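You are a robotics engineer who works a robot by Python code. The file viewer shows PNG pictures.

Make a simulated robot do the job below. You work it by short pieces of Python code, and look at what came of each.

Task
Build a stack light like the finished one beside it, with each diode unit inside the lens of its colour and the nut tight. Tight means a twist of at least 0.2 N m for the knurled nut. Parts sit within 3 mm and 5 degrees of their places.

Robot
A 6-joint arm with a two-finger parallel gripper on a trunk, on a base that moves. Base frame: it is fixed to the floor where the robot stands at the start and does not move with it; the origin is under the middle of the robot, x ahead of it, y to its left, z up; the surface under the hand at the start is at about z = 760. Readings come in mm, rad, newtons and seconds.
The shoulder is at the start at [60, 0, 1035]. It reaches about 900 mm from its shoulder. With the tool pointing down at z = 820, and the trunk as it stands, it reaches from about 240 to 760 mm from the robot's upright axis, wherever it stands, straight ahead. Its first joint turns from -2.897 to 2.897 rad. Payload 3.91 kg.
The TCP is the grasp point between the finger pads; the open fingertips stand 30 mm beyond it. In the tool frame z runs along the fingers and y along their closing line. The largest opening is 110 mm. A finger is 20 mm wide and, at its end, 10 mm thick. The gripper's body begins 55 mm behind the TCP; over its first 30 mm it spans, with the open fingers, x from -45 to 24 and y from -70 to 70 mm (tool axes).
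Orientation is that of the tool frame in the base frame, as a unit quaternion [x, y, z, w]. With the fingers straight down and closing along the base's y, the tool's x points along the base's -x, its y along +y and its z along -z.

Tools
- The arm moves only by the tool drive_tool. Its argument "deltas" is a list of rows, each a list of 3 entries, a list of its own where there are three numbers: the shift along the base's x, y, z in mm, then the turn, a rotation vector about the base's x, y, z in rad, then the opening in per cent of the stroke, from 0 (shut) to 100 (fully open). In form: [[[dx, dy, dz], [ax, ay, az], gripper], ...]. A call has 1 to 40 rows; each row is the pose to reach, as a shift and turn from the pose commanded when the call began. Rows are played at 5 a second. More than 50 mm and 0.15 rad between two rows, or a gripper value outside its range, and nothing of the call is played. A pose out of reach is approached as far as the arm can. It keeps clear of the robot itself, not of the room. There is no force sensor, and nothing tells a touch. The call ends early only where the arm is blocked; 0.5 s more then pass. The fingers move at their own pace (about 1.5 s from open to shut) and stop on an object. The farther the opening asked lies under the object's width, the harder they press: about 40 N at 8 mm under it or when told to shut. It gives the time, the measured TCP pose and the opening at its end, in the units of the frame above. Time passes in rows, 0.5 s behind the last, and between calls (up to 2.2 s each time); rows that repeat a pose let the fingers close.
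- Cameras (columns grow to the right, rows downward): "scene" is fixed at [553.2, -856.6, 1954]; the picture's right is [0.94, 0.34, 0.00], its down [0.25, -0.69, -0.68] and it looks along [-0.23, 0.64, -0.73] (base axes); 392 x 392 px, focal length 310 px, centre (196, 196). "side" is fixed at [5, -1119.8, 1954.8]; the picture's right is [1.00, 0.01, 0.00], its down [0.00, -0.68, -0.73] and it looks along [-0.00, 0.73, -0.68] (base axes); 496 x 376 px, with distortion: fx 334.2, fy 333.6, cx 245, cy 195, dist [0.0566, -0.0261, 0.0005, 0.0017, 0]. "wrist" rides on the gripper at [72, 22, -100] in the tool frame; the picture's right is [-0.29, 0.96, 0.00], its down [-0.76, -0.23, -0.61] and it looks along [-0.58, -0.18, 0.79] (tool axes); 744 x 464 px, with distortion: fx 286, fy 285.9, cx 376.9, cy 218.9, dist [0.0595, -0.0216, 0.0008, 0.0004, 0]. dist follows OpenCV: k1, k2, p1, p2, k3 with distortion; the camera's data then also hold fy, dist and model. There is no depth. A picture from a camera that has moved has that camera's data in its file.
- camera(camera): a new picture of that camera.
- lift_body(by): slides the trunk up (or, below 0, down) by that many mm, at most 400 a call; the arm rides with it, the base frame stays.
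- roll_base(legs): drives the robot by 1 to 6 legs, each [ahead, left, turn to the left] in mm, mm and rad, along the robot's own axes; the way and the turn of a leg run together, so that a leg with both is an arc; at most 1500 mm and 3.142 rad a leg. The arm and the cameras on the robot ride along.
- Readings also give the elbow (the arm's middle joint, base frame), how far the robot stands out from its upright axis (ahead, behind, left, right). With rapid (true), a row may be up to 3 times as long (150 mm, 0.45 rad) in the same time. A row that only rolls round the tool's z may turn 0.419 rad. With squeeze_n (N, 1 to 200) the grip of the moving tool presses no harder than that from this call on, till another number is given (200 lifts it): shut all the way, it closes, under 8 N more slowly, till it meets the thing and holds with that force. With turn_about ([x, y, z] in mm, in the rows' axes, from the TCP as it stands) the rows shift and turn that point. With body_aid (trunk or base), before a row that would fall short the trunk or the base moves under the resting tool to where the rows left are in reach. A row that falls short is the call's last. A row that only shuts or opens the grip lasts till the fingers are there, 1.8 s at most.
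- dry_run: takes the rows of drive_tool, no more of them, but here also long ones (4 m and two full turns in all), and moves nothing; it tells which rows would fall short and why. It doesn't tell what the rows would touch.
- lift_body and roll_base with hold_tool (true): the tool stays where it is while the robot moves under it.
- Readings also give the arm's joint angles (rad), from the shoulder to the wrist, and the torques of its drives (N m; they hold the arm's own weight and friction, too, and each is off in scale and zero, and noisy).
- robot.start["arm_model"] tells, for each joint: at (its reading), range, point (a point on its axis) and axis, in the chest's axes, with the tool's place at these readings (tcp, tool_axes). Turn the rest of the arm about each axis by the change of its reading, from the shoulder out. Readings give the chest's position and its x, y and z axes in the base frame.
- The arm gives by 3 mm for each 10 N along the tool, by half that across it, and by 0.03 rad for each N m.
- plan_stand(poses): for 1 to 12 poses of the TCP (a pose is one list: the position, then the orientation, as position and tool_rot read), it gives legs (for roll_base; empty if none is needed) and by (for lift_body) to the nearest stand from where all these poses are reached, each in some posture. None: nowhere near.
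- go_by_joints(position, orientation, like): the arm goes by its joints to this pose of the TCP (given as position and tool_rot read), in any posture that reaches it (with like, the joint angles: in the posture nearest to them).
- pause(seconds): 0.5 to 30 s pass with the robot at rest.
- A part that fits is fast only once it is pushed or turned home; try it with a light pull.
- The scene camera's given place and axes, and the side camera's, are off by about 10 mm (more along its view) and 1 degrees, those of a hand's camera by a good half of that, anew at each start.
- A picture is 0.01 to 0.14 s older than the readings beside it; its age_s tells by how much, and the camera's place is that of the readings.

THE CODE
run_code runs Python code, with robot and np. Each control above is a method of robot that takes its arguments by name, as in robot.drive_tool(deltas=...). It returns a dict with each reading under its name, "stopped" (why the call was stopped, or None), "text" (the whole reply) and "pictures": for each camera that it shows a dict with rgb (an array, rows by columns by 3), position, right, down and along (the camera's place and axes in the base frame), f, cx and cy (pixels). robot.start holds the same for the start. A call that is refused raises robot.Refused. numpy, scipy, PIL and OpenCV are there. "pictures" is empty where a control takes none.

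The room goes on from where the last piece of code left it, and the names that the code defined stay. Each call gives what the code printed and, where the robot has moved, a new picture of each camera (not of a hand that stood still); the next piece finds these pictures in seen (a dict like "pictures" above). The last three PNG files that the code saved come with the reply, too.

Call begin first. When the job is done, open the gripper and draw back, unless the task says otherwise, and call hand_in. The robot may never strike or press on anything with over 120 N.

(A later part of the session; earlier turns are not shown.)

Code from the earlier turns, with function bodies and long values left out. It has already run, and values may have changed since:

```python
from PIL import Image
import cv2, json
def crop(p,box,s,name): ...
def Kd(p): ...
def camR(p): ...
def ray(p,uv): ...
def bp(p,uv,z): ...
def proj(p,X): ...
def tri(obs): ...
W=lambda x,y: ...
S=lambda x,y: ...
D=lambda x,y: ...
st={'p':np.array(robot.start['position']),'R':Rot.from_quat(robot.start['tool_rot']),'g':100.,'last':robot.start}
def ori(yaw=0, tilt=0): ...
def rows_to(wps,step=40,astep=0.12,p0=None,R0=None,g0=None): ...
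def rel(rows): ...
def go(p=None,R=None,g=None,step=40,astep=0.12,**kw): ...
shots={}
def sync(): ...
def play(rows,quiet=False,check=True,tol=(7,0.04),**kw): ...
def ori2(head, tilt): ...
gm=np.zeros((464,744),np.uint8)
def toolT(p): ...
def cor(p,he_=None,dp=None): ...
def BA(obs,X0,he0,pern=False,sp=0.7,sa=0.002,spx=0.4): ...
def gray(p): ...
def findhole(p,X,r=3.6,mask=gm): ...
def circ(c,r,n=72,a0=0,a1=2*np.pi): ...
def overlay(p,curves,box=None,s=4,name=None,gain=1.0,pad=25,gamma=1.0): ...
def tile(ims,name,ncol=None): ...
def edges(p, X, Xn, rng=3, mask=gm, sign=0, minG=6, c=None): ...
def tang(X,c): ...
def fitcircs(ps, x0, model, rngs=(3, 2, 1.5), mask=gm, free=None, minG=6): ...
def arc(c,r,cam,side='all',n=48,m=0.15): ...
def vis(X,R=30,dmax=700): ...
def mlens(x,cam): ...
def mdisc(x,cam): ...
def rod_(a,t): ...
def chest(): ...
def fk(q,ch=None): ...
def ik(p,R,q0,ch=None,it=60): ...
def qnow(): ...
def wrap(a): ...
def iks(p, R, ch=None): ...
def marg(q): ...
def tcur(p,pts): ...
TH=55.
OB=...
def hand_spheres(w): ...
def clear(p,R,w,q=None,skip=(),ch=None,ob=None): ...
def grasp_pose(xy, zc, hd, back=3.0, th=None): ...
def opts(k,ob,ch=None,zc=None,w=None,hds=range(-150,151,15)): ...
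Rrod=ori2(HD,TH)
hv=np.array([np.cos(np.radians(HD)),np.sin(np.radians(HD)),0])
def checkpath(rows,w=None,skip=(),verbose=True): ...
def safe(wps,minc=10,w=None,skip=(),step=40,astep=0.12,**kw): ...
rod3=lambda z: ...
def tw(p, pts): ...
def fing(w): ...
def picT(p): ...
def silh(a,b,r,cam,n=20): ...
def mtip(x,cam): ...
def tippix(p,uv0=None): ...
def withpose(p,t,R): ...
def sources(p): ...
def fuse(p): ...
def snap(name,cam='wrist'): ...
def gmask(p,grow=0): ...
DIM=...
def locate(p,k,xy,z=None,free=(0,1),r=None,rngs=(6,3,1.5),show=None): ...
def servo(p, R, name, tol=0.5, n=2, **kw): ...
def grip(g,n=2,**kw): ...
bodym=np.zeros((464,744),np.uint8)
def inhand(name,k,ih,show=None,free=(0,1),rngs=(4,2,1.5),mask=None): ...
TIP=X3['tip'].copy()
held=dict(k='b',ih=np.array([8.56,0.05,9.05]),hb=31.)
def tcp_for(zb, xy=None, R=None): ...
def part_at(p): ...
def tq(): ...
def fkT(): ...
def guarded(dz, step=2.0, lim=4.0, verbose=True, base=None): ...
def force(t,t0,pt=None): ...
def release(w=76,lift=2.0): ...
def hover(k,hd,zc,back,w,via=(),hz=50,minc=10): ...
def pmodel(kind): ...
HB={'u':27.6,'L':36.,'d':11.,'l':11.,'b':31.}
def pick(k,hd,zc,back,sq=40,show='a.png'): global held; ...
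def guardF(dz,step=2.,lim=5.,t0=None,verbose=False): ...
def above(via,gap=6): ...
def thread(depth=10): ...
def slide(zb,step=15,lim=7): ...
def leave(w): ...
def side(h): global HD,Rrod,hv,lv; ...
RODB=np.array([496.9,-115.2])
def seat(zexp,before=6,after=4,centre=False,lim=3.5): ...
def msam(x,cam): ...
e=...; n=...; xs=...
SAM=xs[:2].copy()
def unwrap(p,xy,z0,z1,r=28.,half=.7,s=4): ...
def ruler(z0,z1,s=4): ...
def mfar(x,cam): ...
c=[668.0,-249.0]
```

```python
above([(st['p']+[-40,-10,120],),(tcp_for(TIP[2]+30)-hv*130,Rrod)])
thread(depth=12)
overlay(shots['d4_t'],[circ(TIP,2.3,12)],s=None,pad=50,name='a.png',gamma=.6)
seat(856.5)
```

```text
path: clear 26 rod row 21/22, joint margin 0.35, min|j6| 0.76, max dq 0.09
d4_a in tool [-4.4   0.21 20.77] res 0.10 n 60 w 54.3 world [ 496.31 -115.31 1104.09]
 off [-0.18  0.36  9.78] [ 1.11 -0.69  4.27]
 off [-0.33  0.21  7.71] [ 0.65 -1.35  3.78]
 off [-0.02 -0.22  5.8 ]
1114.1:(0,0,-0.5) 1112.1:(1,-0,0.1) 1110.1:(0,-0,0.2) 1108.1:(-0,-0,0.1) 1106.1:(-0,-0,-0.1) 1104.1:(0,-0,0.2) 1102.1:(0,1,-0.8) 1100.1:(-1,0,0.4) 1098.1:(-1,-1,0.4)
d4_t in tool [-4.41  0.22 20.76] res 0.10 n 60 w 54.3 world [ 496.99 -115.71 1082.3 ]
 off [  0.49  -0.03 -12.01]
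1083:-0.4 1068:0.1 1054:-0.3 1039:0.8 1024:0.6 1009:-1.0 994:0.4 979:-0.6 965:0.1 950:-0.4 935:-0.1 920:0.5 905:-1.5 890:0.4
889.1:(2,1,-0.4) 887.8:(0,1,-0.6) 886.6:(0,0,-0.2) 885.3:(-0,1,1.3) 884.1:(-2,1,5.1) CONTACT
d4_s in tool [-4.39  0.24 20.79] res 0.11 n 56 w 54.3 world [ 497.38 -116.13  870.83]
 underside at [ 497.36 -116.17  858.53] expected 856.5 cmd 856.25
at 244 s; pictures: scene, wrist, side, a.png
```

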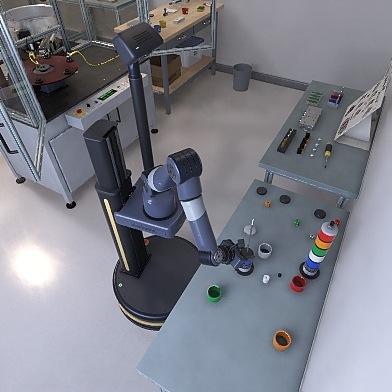

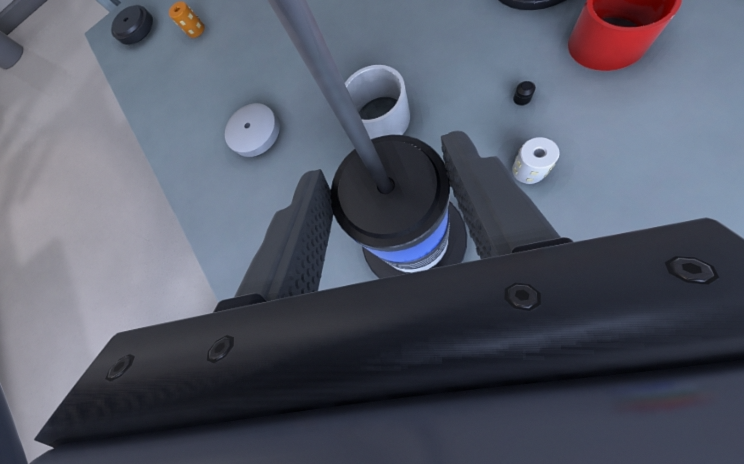

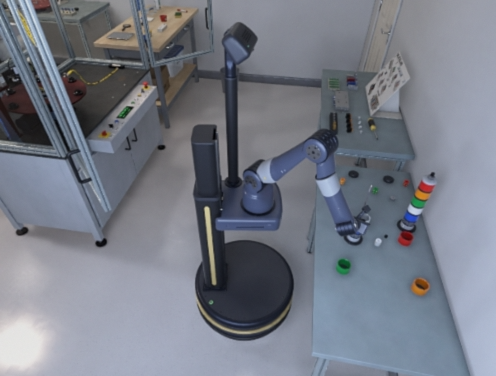

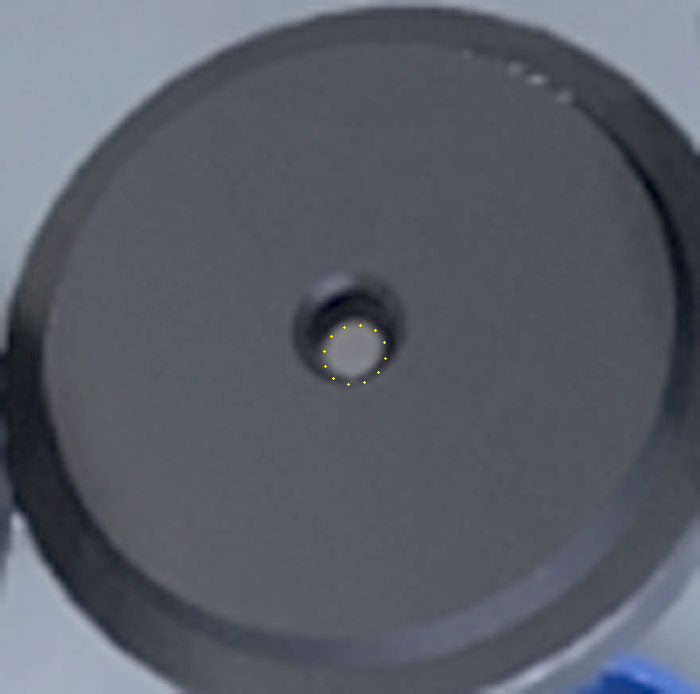

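```python
def leave(w,lift=1.5):
    release(w,lift)
    safe([(st['p']+[0,0,12]-hv*15,None,None,15),(st['p']+[0,0,20]-hv*90,None,None,30)],skip=('stack','base'),quiet=True)
    return snap('left')
def showstack(p,ztop,name='a.png',span=70):
    z0=int(ztop-span);z1=int(ztop+14)
    u=cv2.resize(unwrap(p,RODB,z0,z1,s=8,half=1.0),(400,(z1-z0)*8))
    o=overlay(p,[circ([*RODB,ztop],27.8,36),[*RODB,ztop-40]],s=None,pad=30,gamma=.7)
    o=cv2.resize(o,None,fx=u.shape[0]/o.shape[0],fy=u.shape[0]/o.shape[0])[:u.shape[0]]
    o=np.pad(o,((0,u.shape[0]-o.shape[0]),(0,0),(0,0)))
    Image.fromarray(np.hstack([ruler(z0,z1,8),np.clip(255*(u/255.)**.7,0,255).astype(np.uint8),o])).save(name)
p=leave(78); OB['stack'][3]=873; showstack(p,868.8)
x=hover('uw',80,765,6,46,via=[([500,-270,920],ori2(70,TH),46/1.1)])
```

```text
open 78.2
path: clear 32 rod row 0/5, joint margin 0.78, min|j6| 1.10, max dq 0.06
path: clear 30 uw row 8/9, joint margin 0.41, min|j6| 1.34, max dq 0.22
uw fit [ 597.18 -149.57  787.6    12.  ] res 0.11 n 60 hole [ 596.9  -149.31  786.8 ]
at 249 s; pictures: scene, wrist, side, a.png, b.png
```

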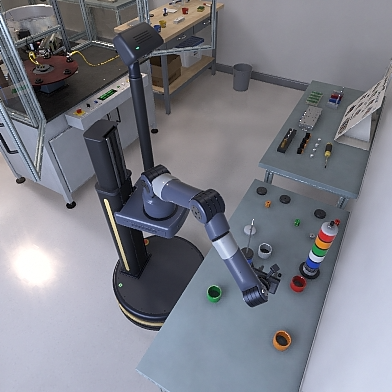

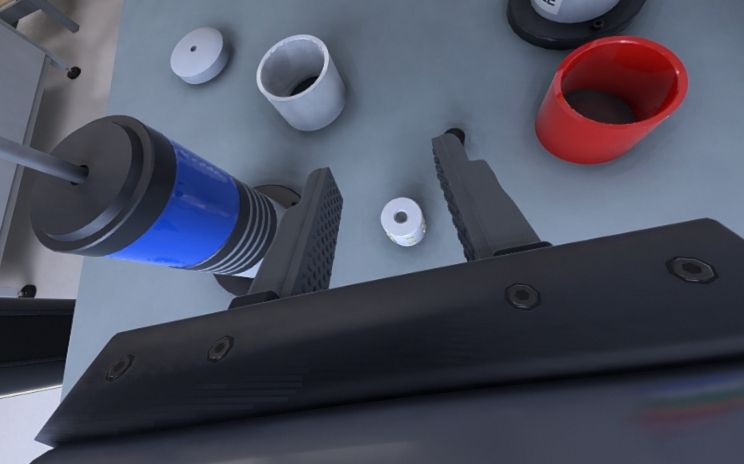

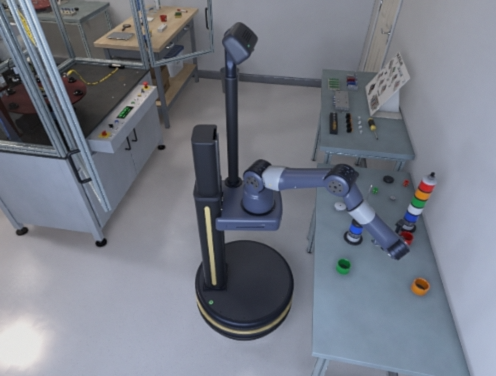

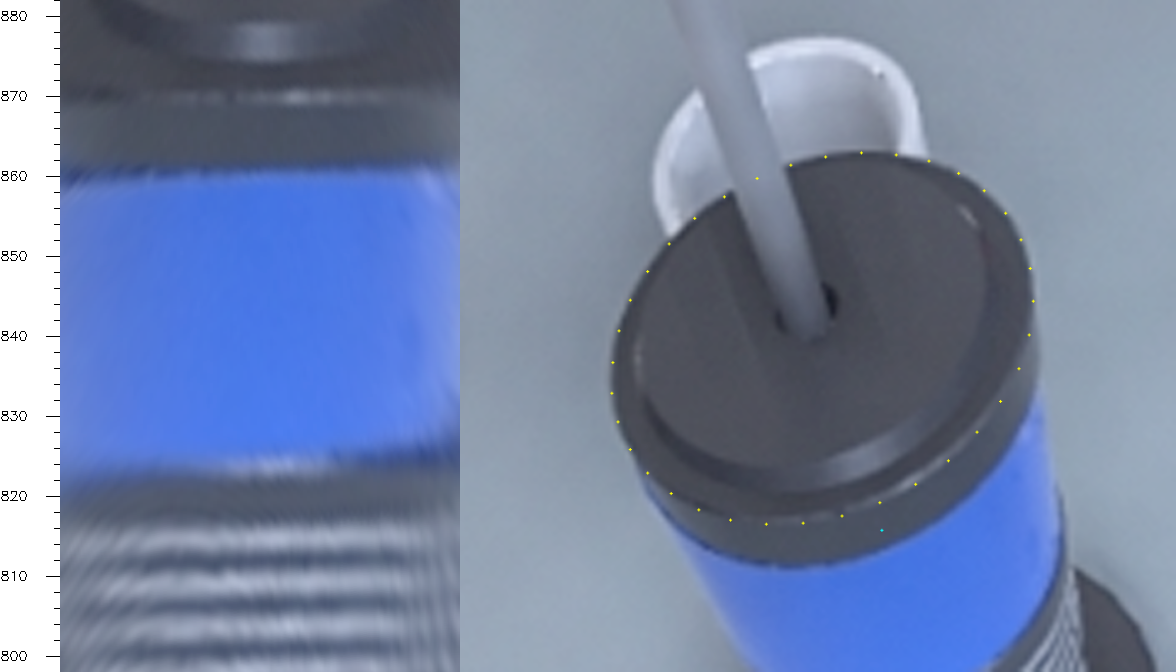

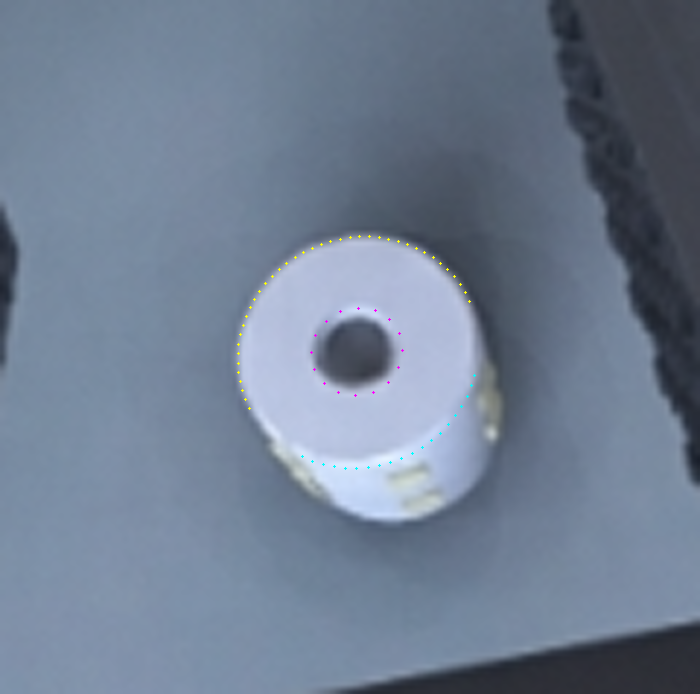

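```python
pick('uw',80,765,6)
above([(st['p']+[5,-40,110],),(tcp_for(TIP[2]+30)-hv*130+[40,-30,0],Rrod)])
thread()
seat(872.8)
```

```text
uw fit [ 597.18 -149.23  787.6    11.76] res 0.17 n 60 hole [ 596.88 -149.36  786.8 ]
path: clear 25 base row 3/4, joint margin 0.50, min|j6| 1.48, max dq 0.03
uw fit [ 596.77 -148.74  787.6    11.65] res 0.12 n 60 hole [ 596.7  -148.41  786.8 ]
 to go [-0.14 -0.52 -2.53] [-6.03 -3.04 -0.67]
uw fit [ 597.54 -148.51  787.6    11.63] res 0.14 n 60 hole [ 597.48 -148.18  786.8 ]
 to go [-0.37  0.65 -0.5 ] [ 3.25 -1.56 -1.25]
 width 22.4 F [-0.38 -0.16  0.37]
uw fit [ 598.5  -148.52  787.6    11.61] res 0.09 n 38 hole [ 598.47 -148.1   786.8 ]
 in tool [ 4.94  0.26 13.18]
uw_l in tool [ 4.93  0.26 13.17] res 0.11 n 60 w 22.4 world [ 598.19 -148.9   794.07]
uw_l in tool [ 4.96  0.43 13.22] res 0.21 n 57 w 22.4 world [ 598.05 -150.37  819.11]
path: clear 17 rod row 20/21, joint margin 0.31, min|j6| 1.38, max dq 0.10
uw_a in tool [ 4.97  0.38 13.22] res 0.28 n 59 w 22.4 world [ 495.94 -115.69 1120.23]
 off [-0.51  0.   10.62] [-0.81  0.51 -1.1 ]
 off [-0.   -0.74  8.47] [ 0.69  0.09 -1.03]
 off [0.3  1.25 6.12]
1116.7:(-1,-0,0.1) 1114.7:(-0,-0,0.2) 1112.7:(0,-0,2.6) 1110.7:(0,-1,0.4) 1108.7:(0,-0,-0.8) 1106.7:(1,-0,-0.3) 1104.7:(-1,-1,0.3) 1102.7:(-0,1,0.3)
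uw_t in tool [ 4.96  0.33 13.22] res 0.24 n 58 w 22.4 world [ 496.46 -116.17 1099.99]
 off [ 0.02 -0.52 -9.62]
1088:-0.7 1073:1.1 1058:-0.7 1043:-0.2 1029:0.0 1014:-0.2 999:-0.2 984:-0.1 969:0.8 954:-0.4 940:-0.5 925:0.5 910:0.5
908.7:(-0,-0,0.1) 907.4:(0,0,-0.8) 906.2:(-1,1,-1.0) 904.9:(-0,0,-1.2) 903.7:(0,-0,-0.7) 902.4:(1,1,3.0) 901.2:(1,1,6.2) CONTACT
uw_s in tool [ 4.87  0.38 13.09] res 0.33 n 51 w 22.4 world [ 496.59 -116.12  900.8 ]
 underside at [ 496.73 -116.01  873.2 ] expected 872.8 cmd 870.0499999999995
at 279 s; pictures: scene, wrist, side, a.png
```

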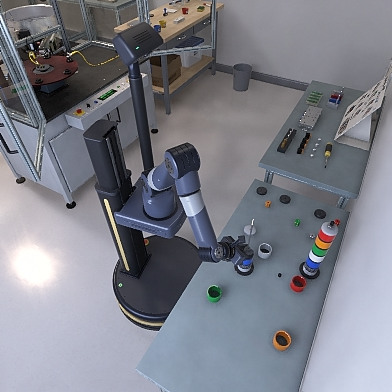

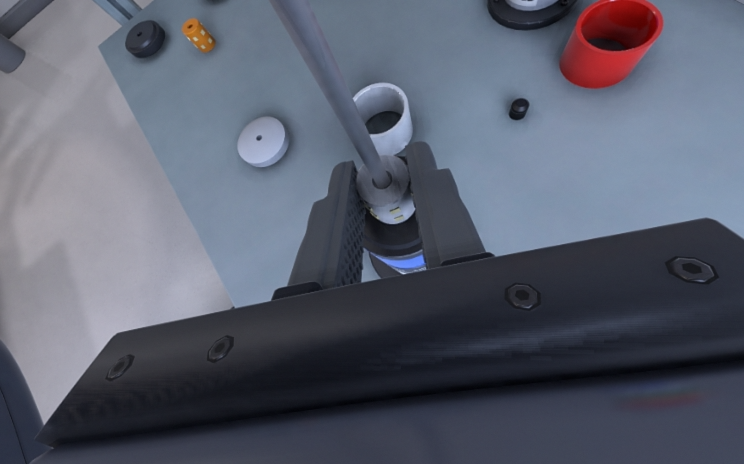

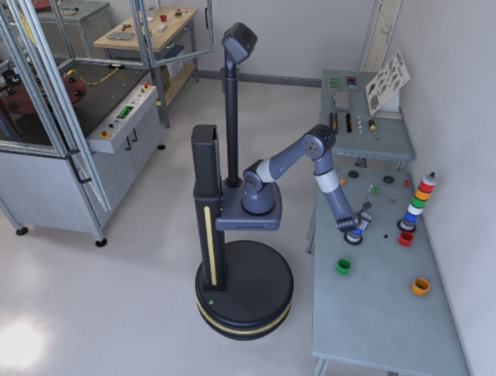

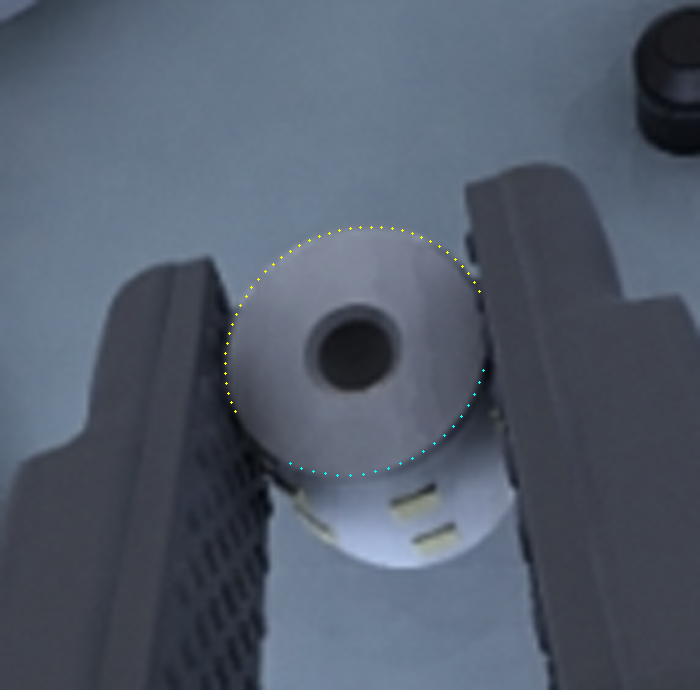

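```python
p=leave(50,2.5); OB['stack'][3]=902
toL=[([440,-200,1170],Rrod),([440,-200,1185],ori(-128,0)),([440,-100,1185],ori(0,0)),([460,20,1170],ori(80,0)),([520,60,1080],ori2(-100,TH))]
x=hover('Lw',-110,768,7,78,via=toL)
side(-80.)
pick('Lw',-110,768,7)
```

```text
open 50.7
path: clear 18 rod row 0/5, joint margin 0.77, min|j6| 1.11, max dq 0.06
path: clear 26 Lw row 61/62, joint margin 0.15, min|j6| 1.29, max dq 0.12
Lw fit [565.22 -15.67 796.    28.05] res 0.21 n 100 hole None
Lw fit [565.22 -15.67 796.    28.05] res 0.21 n 100 hole None
path: clear 27 lid row 3/4, joint margin 0.42, min|j6| 1.56, max dq 0.03
Lw fit [565.41 -15.18 796.    28.05] res 0.50 n 96 hole None
 to go [ 0.19 -0.14 -2.68] [3.68 1.41 0.31]
Lw fit [565.64 -15.35 796.    28.05] res 0.58 n 95 hole None
 to go [ 0.11  0.6  -0.6 ] [-3.63 -2.14 -0.11]
 width 54.6 F [ 0.22 -0.39  2.63]
Lw fit [565.26 -14.39 796.    28.05] res 0.35 n 72 hole None
 in tool [7.58 0.08 8.12]
Lw_l in tool [7.6  0.2  8.14] res 0.41 n 100 w 54.6 world [565.71 -14.49 801.56]
Lw_l in tool [7.59 0.19 8.12] res 0.41 n 100 w 54.6 world [566.07 -14.58 825.64]
at 301 s; pictures: scene, wrist, side, b.png, a.png
```

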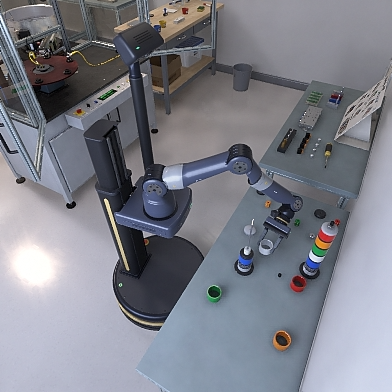

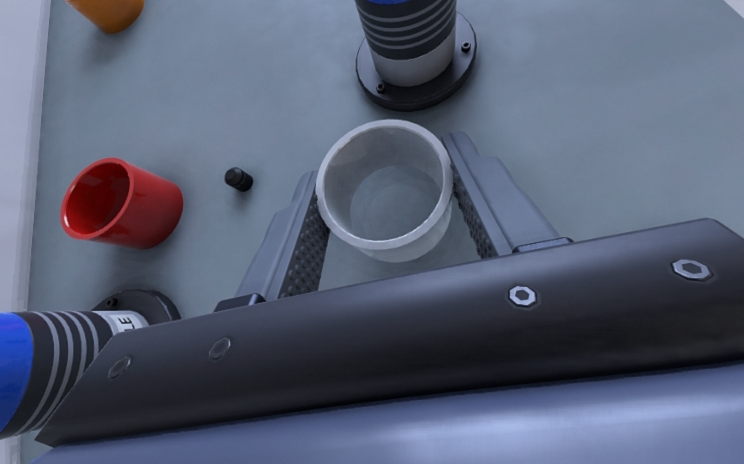

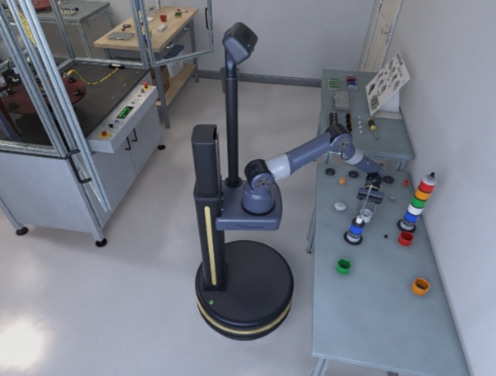

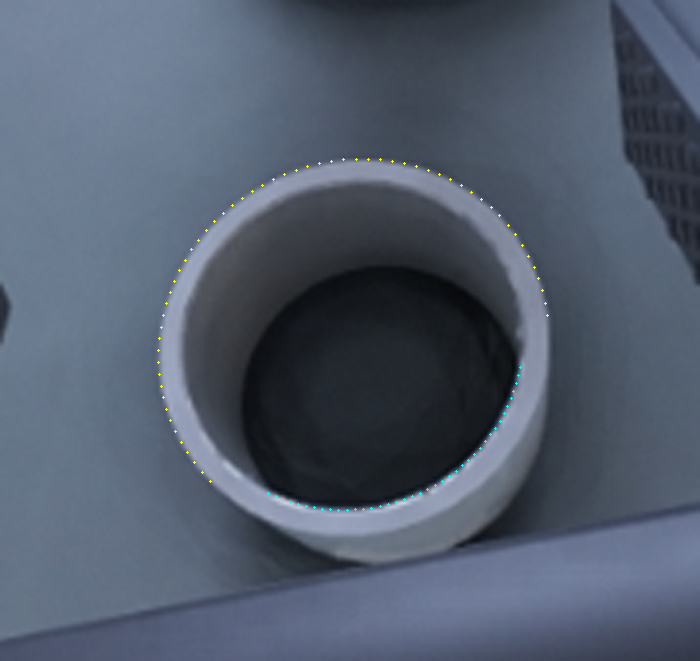

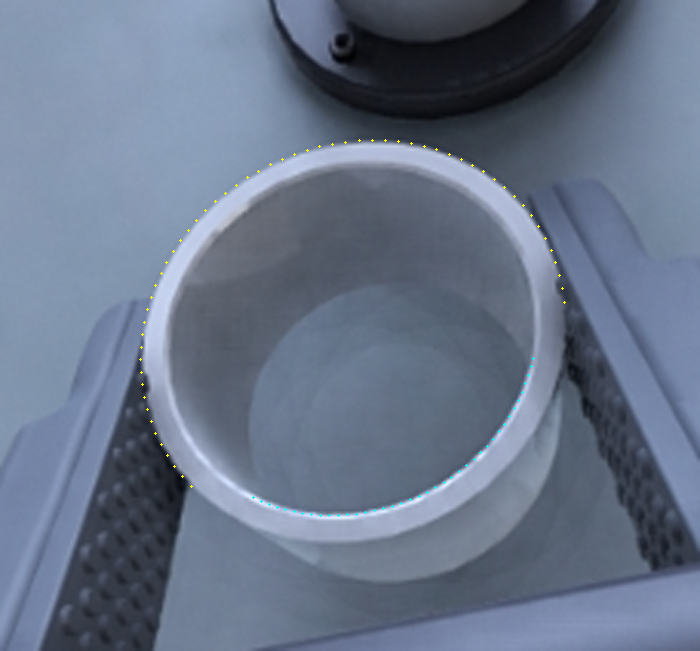

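```python
above([(st['p']+[0,30,120],),(tcp_for(TIP[2]+30)-hv*130,Rrod)])
guardF(20,5)
seat(869.2,before=8,centre=True)
p=leave(78); OB['stack'][3]=907; showstack(p,905.8)
print(opts('d1',OB,hds=range(-90,31,15)),opts('d2',OB,hds=range(-90,31,15)),opts('d3',OB,hds=range(-90,61,15)))
```

```text
path: clear 30 rod row 19/20, joint margin 0.24, min|j6| 1.35, max dq 0.10
Lw_a in tool [7.49 0.51 7.98] res 0.51 n 100 w 54.6 world [ 496.34 -115.66 1129.21]
 off [ 0.11 -0.01 11.2 ] [-1.69 -2.13  4.6 ]
 off [-0.22  0.24  8.72] [-0.6  -2.08  3.78]
 off [-0.07  0.07  6.66]
1116.7:(-0,-0,-0.5) 1111.7:(0,0,0.7) 1106.7:(1,-0,0.2) 1101.7:(0,-0,0.1)
1087:0.0 1073:-0.2 1059:0.2 1044:-0.2 1030:0.3 1015:-0.8 1001:0.7 987:-0.8 972:0.2 958:-0.1 943:-0.8 929:0.5 915:0.1
 centre [-0.34 -1.67]
 centre [-0.74 -0.17]
910.4:(0,-0,-0.0) 909.2:(-0,0,0.5) 908.0:(-0,0,0.3) 906.8:(1,-0,-0.1) 905.6:(-0,0,0.4) 904.4:(-0,0,0.6) 903.2:(1,-1,1.1) 902.0:(1,-1,4.3) CONTACT
Lw_s in tool [7.64 0.19 8.19] res 0.46 n 94 w 54.6 world [ 496.57 -114.98  906.14]
 underside at [ 496.47 -114.92  870.14] expected 869.2 cmd 867.5999999999992
open 77.8
path: clear 32 rod row 0/5, joint margin 0.79, min|j6| 1.09, max dq 0.06
['-75:34table(1.8,-0.7)', '-60:34table(1.6,-0.8)', '-45:34table(1.3,-1.0)', '-30:34table(1.1,-1.2)', '-15:34table(0.9,-1.4)', '0:34table(0.8,-1.8)', '15:34table(0.7,-2.3)', '30:34table(0.7,-2.8)'] ['-45:8d1(1.3,-1.0)', '-30:8d1(1.0,-1.2)', '-15:10d1(0.8,-1.5)'] ['-15:34table(0.7,-1.2)', '0:15ug(0.4,-1.4)', '30:15ug(0.1,1.9)', '45:16ug(0.4,1.4)', '60:14ug(0.7,1.2)']
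at 328 s; pictures: scene, wrist, side, a.png
```

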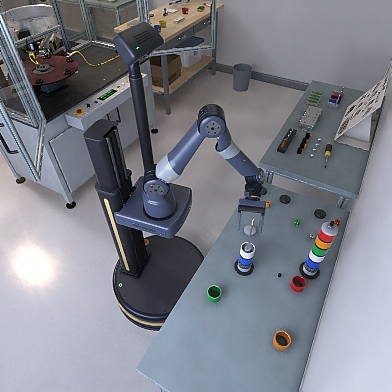

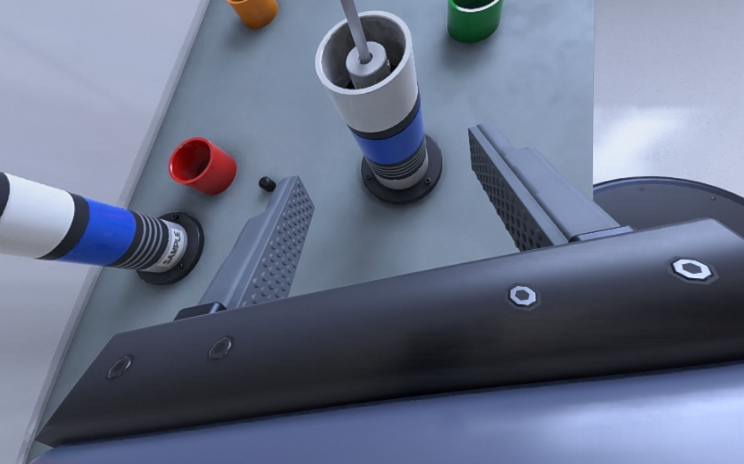

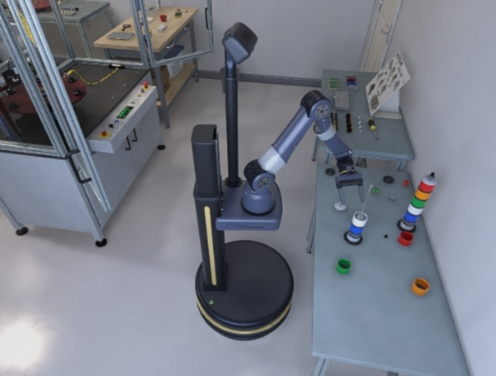

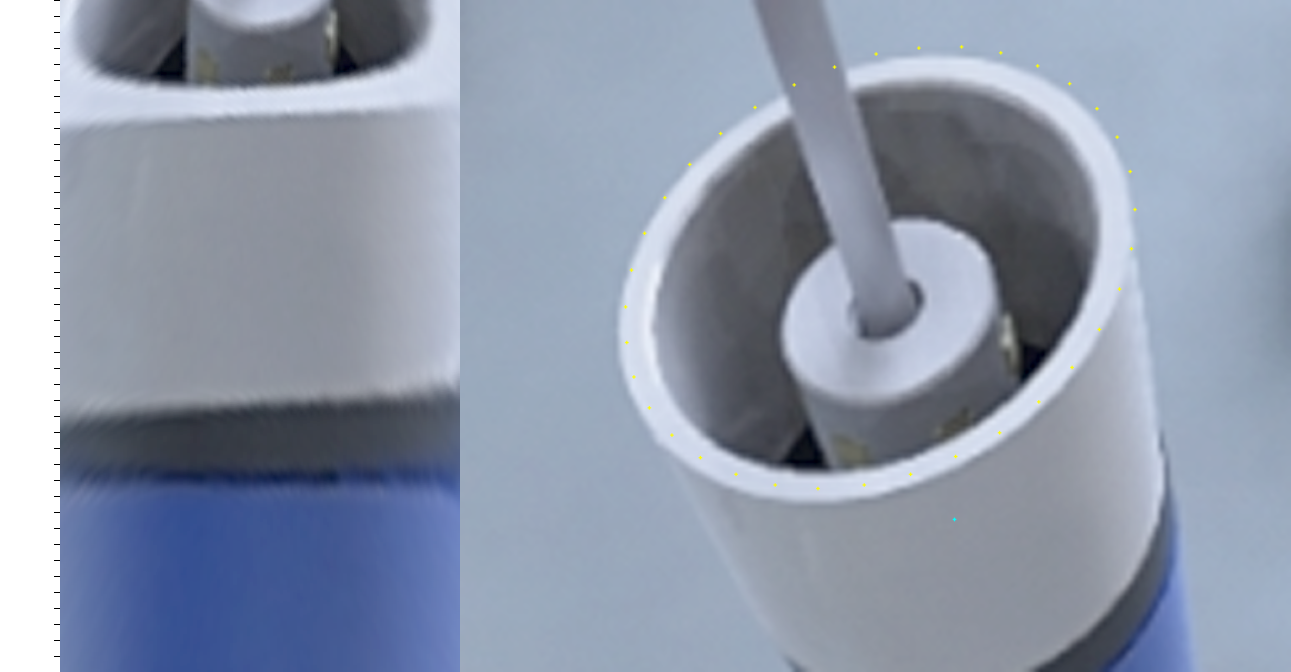

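```python
x=hover('d1',-25,762.3,4.5,78,via=[([470,150,950],ori2(-55,TH))])
pick('d1',-25,762.3,4.5)
above([(st['p']+[0,-20,120],),(tcp_for(TIP[2]+30)-hv*130,Rrod)])
thread(depth=12)
seat(903.8)
```

```text
path: clear 40 d1 row 12/13, joint margin 0.78, min|j6| 1.07, max dq 0.08
d1 fit [477.75 361.44 772.3   27.75] res 0.12 n 60 hole [477.47 360.87 774.9 ]
d1 fit [477.75 361.43 772.3   27.75] res 0.12 n 60 hole [477.47 360.87 774.9 ]
path: clear 35 table row 3/4, joint margin 0.86, min|j6| 1.04, max dq 0.04
d1 fit [477.23 361.76 772.3   27.75] res 0.09 n 51 hole [477.29 361.38 774.9 ]
 to go [-0.24  0.83 -2.55] [ 5.66 -0.76  1.85]
d1 fit [477.17 362.23 772.3   27.75] res 0.09 n 52 hole [477.19 361.65 774.9 ]
 to go [-0.74 -0.25 -0.34] [-5.43  3.07  1.94]
 width 54.4 F [ 0.04  0.1  -0.11]
d1 fit [478.15 361.94 772.3   27.75] res 0.09 n 38 hole [478.19 361.69 774.9 ]
 in tool [-4.59  0.15 21.01]
d1_l in tool [-4.6   0.13 21.  ] res 0.12 n 58 w 54.4 world [478.26 362.29 778.87]
d1_l in tool [-4.59  0.13 21.02] res 0.10 n 60 w 54.4 world [479.25 361.21 802.63]
path: clear 26 rod row 24/25, joint margin 0.37, min|j6| 1.06, max dq 0.06
d1_a in tool [-4.59  0.1  21.03] res 0.10 n 60 w 54.4 world [ 497.58 -115.68 1106.33]
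 off [ 1.06 -0.04 12.02] [ 5.44  0.57 -0.1 ]
 off [ 0.54 -1.2   9.49] [-2.42 -3.77 -0.15]
 off [ 0.16 -1.06  6.1 ]
1112.6:(-0,0,0.0) 1110.6:(-0,-0,0.1) 1108.6:(-0,0,0.0) 1106.6:(2,-0,3.1) 1104.6:(1,0,0.2) 1102.6:(1,0,0.2) 1100.6:(2,-1,-0.2) 1098.6:(1,-1,0.3) 1096.6:(0,-1,0.4)
d1_t in tool [-4.66  0.12 20.92] res 0.10 n 60 w 54.4 world [ 497.03 -115.35 1082.04]
 off [  0.53   0.27 -12.27]
1082:0.7 1068:1.1 1053:-0.9 1039:0.1 1024:0.1 1010:-0.0 996:0.3 981:0.3 [ 0.05 -0.24  0.35] [3.6  0.01 3.61] 54.4
Traceback (most recent call last):
  File "code48", line 6, in <module>
    seat(903.8)
    ~~~~^^^^^^^
  File "code38", line 4, in seat
    slide(zexp+before+(3 if centre else 0))
    ~~~~~^^^^^^^^^^^^^^^^^^^^^^^^^^^^^^^^^^
  File "code34", line 28, in slide
    if F[2]>lim or dev[2]>3.5 or abs(st['last']['gripper_width']-held['w'])>1.5: print(' '.join(log),F,dev,st['last']['gripper_width']); raise RuntimeError('contact/slip')
                                                                                                                                         ^^^^^^^^^^^^^^^^^^^^^^^^^^^^^^^^^^
RuntimeError: contact/slip
at 354 s; pictures: scene, wrist, side, b.png, a.png
```

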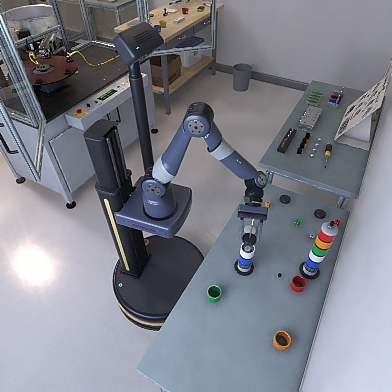

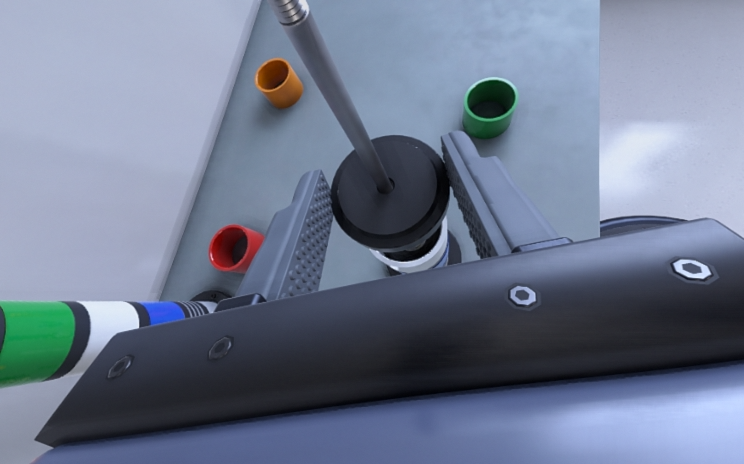

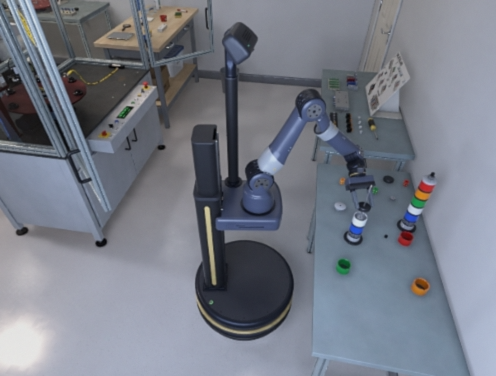

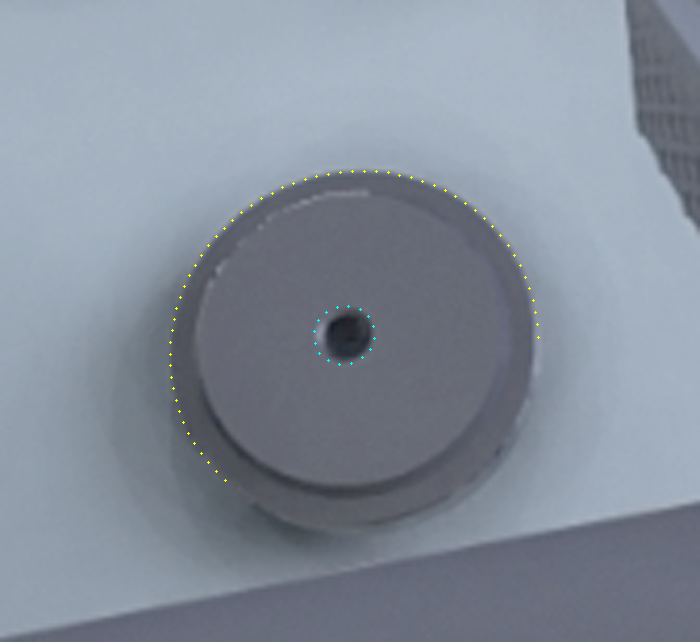

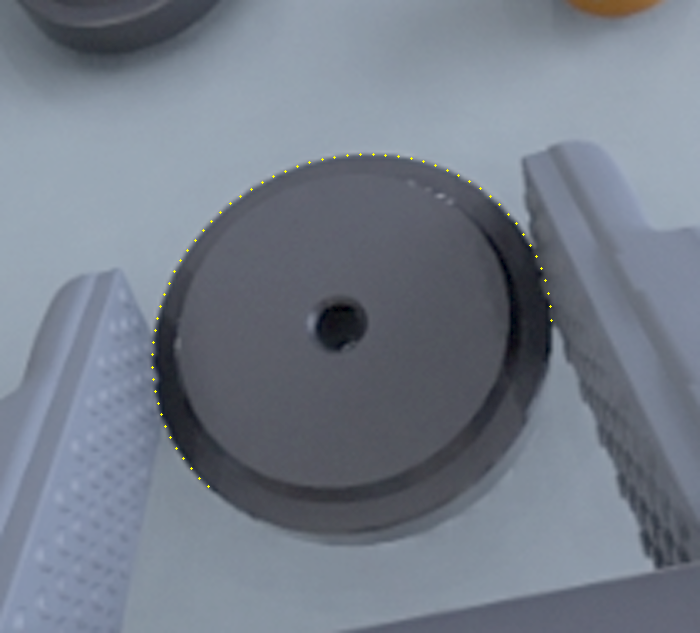

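```python
def resync(p=None,k=0.8):
    p=p or snap('tmp'); e=p['T']-st['p']; st['p']=st['p']+k*e; print(' resync',e,(p['R']*st['R'].inv()).as_rotvec()*1000)
ih=inhand('d1_m','d',held['ih'],mask=bodym); print(part_at(shots['d1_m'])); resync(shots['d1_m'])
_thread=thread
def thread(depth=10):
    _thread(depth); resync(shots[held['name']+'_t'])
seat(903.8)
```

```text
d1_m in tool [-4.64  0.09 20.95] res 0.10 n 56 w 54.4 world [ 496.79 -115.1   968.15]
[ 496.78 -115.16  955.85]
 resync [1.94 0.55 2.8 ] [-0.74 -1.09  2.67]
972:-1.0 961:-0.8 949:0.5 938:0.2
936.7:(1,-1,-0.1) 935.4:(-0,1,-0.1) 934.2:(0,0,-0.1) 932.9:(0,-1,-0.2) 931.7:(-0,0,-0.1) 930.4:(1,-2,0.1) 929.2:(-1,1,5.0) CONTACT
d1_s in tool [-4.61  0.1  21.  ] res 0.11 n 56 w 54.4 world [ 496.25 -114.72  914.84]
 underside at [ 496.23 -114.75  902.54] expected 903.8 cmd 901.05
at 361 s; pictures: scene, wrist, side
```

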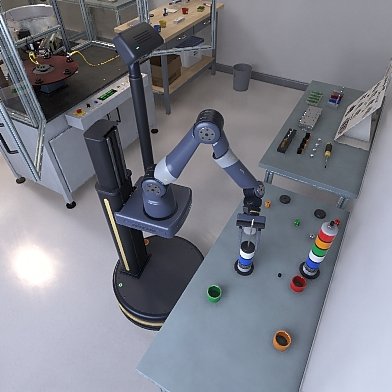

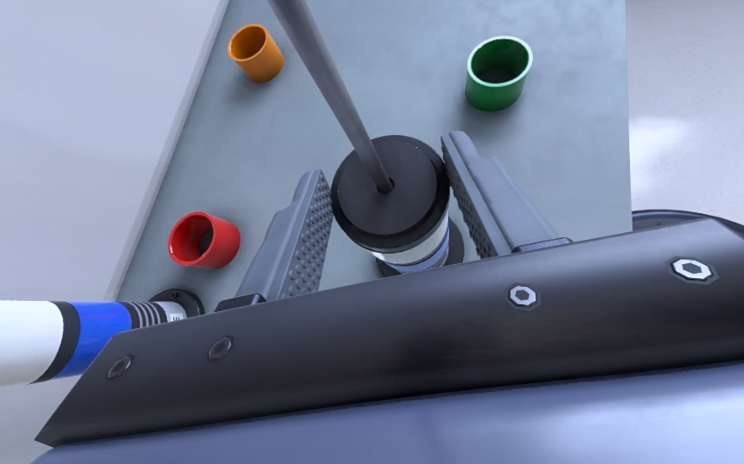

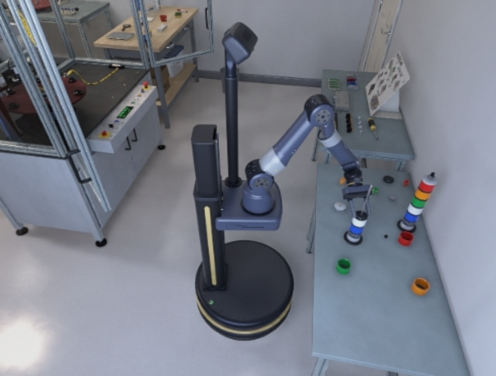

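```python
def ruler(z0,z1,s=4):
    im=np.full((int((z1-z0)*s),60,3),255,np.uint8)
    for z in range(z0,z1+1):
        if z%2: continue
        y=int((z1-z)*s); cv2.line(im,(60-(14 if z%10==0 else 6),y),(60,y),(0,0,0),1)
        if z%10==0: cv2.putText(im,str(z),(0,y+4),0,.45,(0,0,0),1)
    return im
p=leave(78); OB['stack'][3]=920; showstack(p,915.2,name='c.png',span=100)
x=hover('ug',-50,765,6,46,via=[([540,100,960],ori2(-60,TH),46/1.1)])
pick('ug',-50,765,6)
above([(st['p']+[-20,-10,120],),(tcp_for(TIP[2]+30)-hv*130,Rrod)])
thread()
seat(919.2)
```

```text
open 78.1
path: clear 32 rod row 0/5, joint margin 0.75, min|j6| 1.12, max dq 0.06
path: clear 30 ug row 10/11, joint margin 0.76, min|j6| 1.17, max dq 0.15
ug fit [680.96 199.23 787.6   12.  ] res 0.31 n 59 hole [680.95 198.28 786.8 ]
ug fit [681.29 199.06 787.6   11.64] res 0.10 n 59 hole [680.9  198.32 786.8 ]
path: clear 33 uo row 3/4, joint margin 0.68, min|j6| 1.15, max dq 0.03
ug fit [681.15 198.98 787.6   11.62] res 0.15 n 60 hole [680.95 198.28 786.8 ]
 to go [ 0.62 -0.88 -3.06] [ 5.82 -1.95  0.2 ]
ug fit [680.37 199.67 787.6   11.56] res 0.19 n 60 hole [680.17 198.98 786.8 ]
 to go [-0.38 -0.24 -0.16] [-4.47  2.74  0.33]
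 width 22.5 F [ 0.38 -0.16  0.27]
ug fit [681.06 199.88 787.6   11.57] res 0.13 n 38 hole [681.02 199.27 786.8 ]
 in tool [ 4.52  0.08 12.04]
ug_l in tool [ 4.52  0.04 12.05] res 0.21 n 60 w 22.5 world [681.43 199.52 793.34]
ug_l in tool [ 4.53  0.09 12.06] res 0.20 n 60 w 22.5 world [680.91 200.41 817.44]
path: clear 17 rod row 22/23, joint margin 0.37, min|j6| 1.17, max dq 0.07
ug_a in tool [ 4.48  0.07 11.98] res 0.19 n 60 w 22.6 world [ 493.72 -117.03 1118.58]
 off [-2.75 -1.41  8.97] [-0.2   0.73  1.54]
 off [-0.61 -1.3   8.18] [-0.54  0.16  2.2 ]
 off [0.25 0.   4.88]
1116.6:(-0,1,-0.1) 1114.6:(-0,1,0.3) 1112.6:(0,-0,0.2) 1110.6:(-0,0,-0.6) 1108.6:(0,-0,0.1) 1106.6:(0,-0,-0.1) 1104.6:(0,-0,-0.1) 1102.6:(-1,0,0.2)
ug_t in tool [ 4.48  0.08 11.98] res 0.15 n 60 w 22.6 world [ 497.51 -115.02 1098.6 ]
 off [  1.01   0.61 -11.01]
 resync [-0.49 -0.34 -0.81] [ 0.85 -0.03 -2.89]
1087:1.4 1073:-1.4 1058:0.2 1044:-0.7 1029:1.5 1014:-0.3 1000:-0.6 985:0.4 971:-1.4 956:0.1
954.8:(2,1,-0.7) 953.5:(-1,0,1.0) 952.3:(-1,-0,-0.1) 951.0:(-0,-0,-0.3) 949.8:(-0,0,0.5) 948.5:(1,-1,1.5) 947.3:(1,-1,6.9) CONTACT
ug_s in tool [ 4.52  0.17 12.04] res 0.26 n 54 w 22.6 world [ 497.45 -114.79  945.81]
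 underside at [ 497.64 -114.82  918.21] expected 919.2 cmd 916.4500000000005
at 393 s; pictures: scene, wrist, side, c.png, b.png, a.png
```

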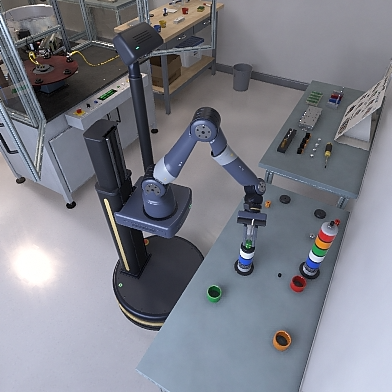

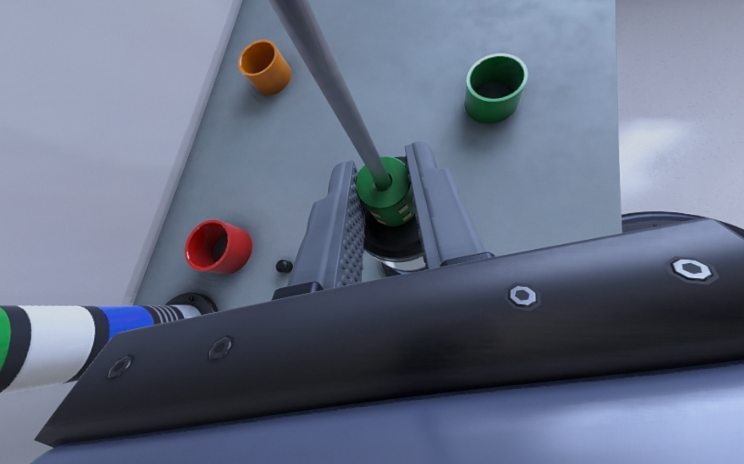

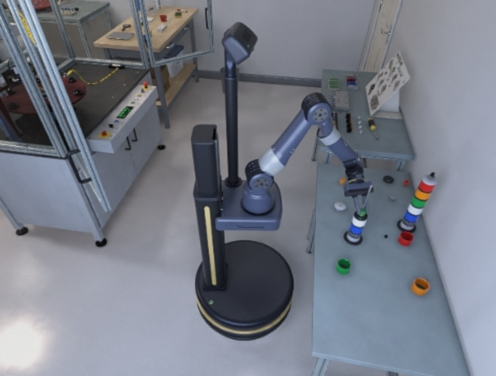

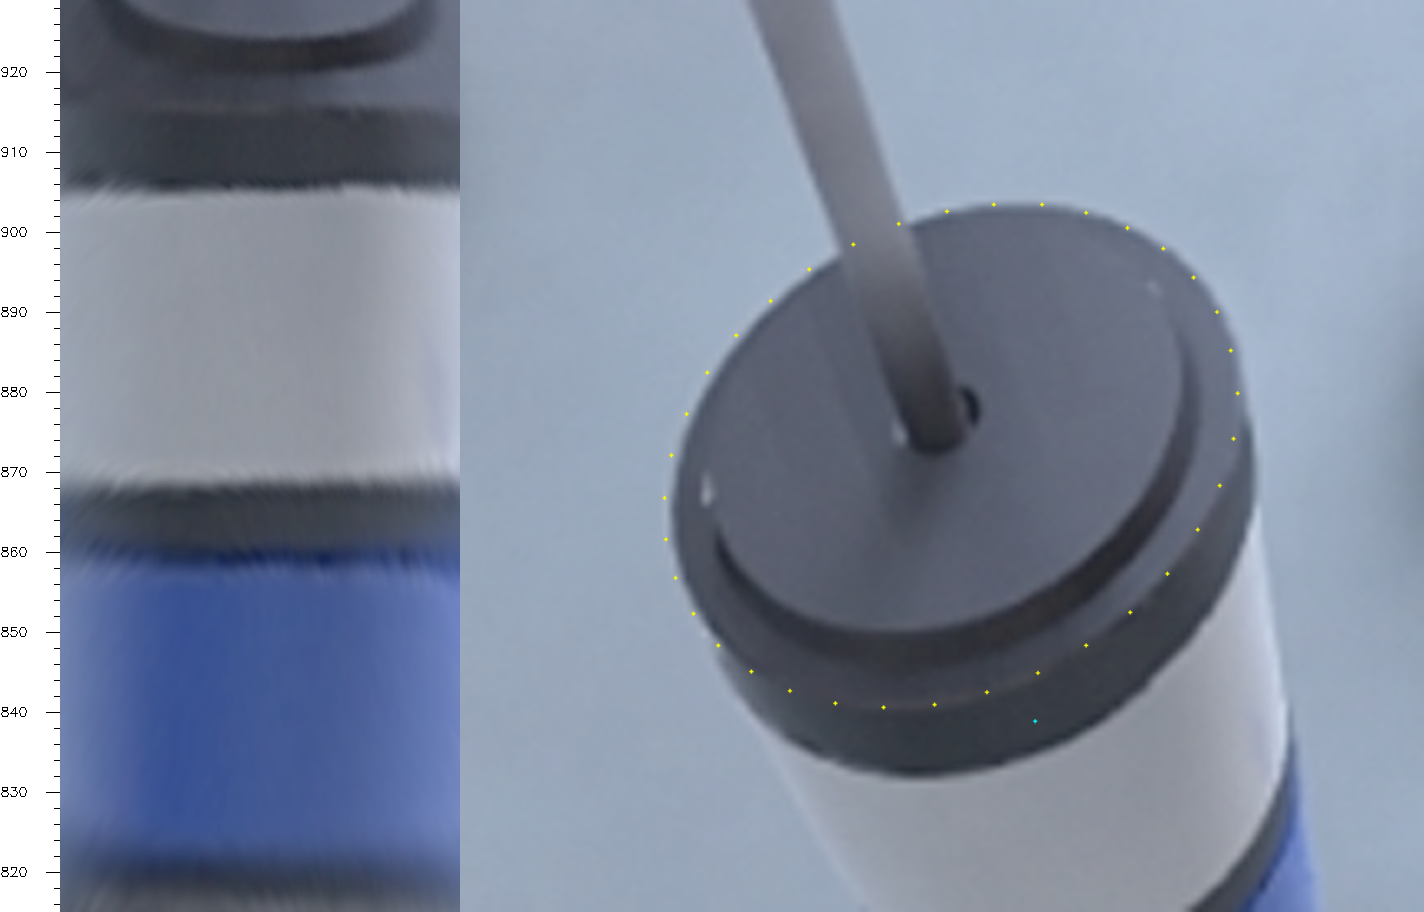

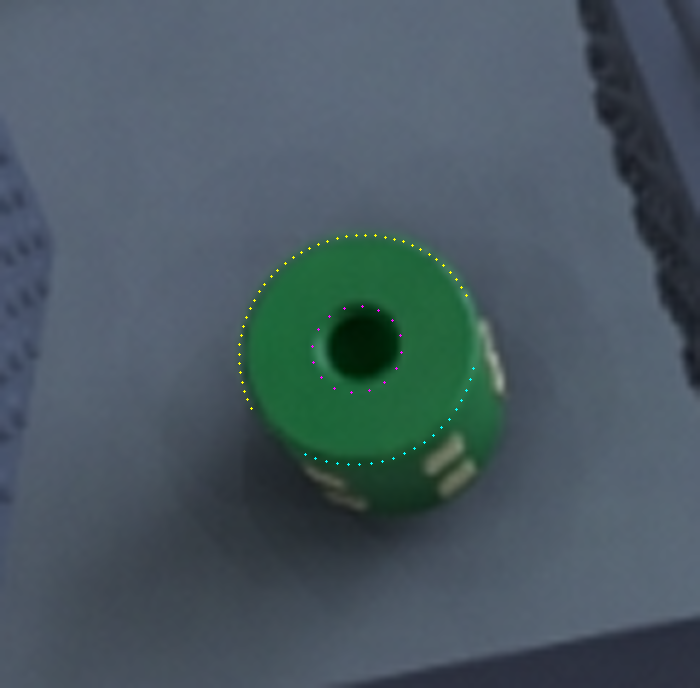

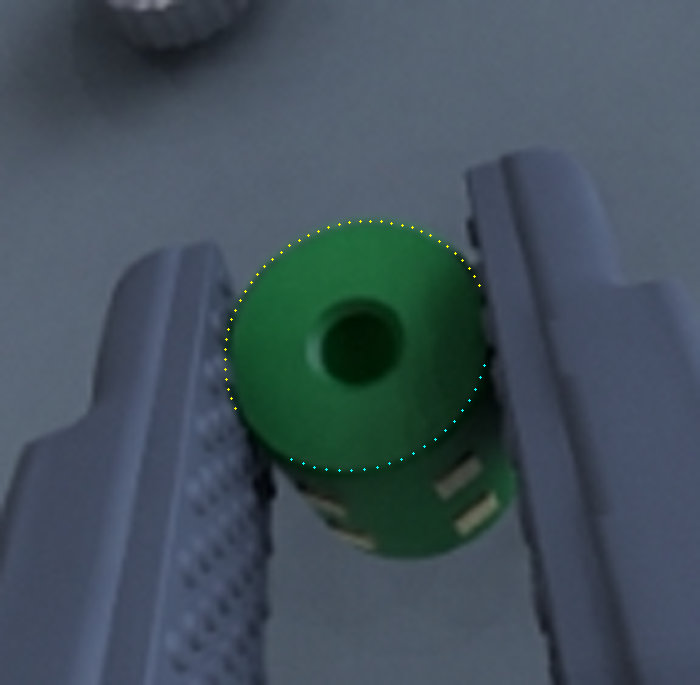

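```python
p=leave(50,2.5); OB['stack'][3]=948
x=hover('Lg',-68,768,7,78,via=[([370,-30,960],ori2(-85,TH)),([360,-200,930],ori2(-80,TH))])
pick('Lg',-68,768,7)
rows=rows_to([([370,-240,920],ori2(-85,TH)),([365,-60,1000],ori2(-90,TH)),([380,-10,1140],ori2(-90,TH)),(tcp_for(TIP[2]+30)-hv*130,Rrod)],30,.09); checkpath(rows,56)
```

```text
open 50.4
path: clear 17 rod row 0/5, joint margin 0.72, min|j6| 1.14, max dq 0.06
path: clear 26 Lg row 12/13, joint margin 0.48, min|j6| 0.73, max dq 0.17
Lg fit [ 414.09 -284.13  796.     28.05] res 0.41 n 100 hole None
Lg fit [ 414.09 -284.14  796.     28.05] res 0.40 n 100 hole None
path: clear 32 base row 3/4, joint margin 0.60, min|j6| 0.83, max dq 0.06
Lg fit [ 414.07 -282.96  796.     28.05] res 0.60 n 98 hole None
 to go [-0.2   0.18 -3.02] [ 2.69 -0.95 -1.63]
Lg fit [ 413.9  -283.65  796.     28.05] res 0.61 n 92 hole None
 to go [0.78 0.04 0.76] [ 3.08 -2.1  -0.84]
 width 54.5 F [ 0.37 -0.01  0.22]
Lg fit [ 413.73 -283.4   796.     28.05] res 0.48 n 73 hole None
 in tool [ 9.14 -0.11  7.92]
Lg_l in tool [9.23 0.31 8.05] res 0.48 n 100 w 54.5 world [ 412.77 -284.54  801.57]
Lg_l in tool [9.07 0.21 7.82] res 0.57 n 100 w 54.5 world [ 414.34 -285.07  826.07]
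path: clear 33 stack row 5/20, joint margin 0.28, min|j6| 0.82, max dq 0.17
at 404 s; pictures: scene, wrist, side, b.png, a.png
```

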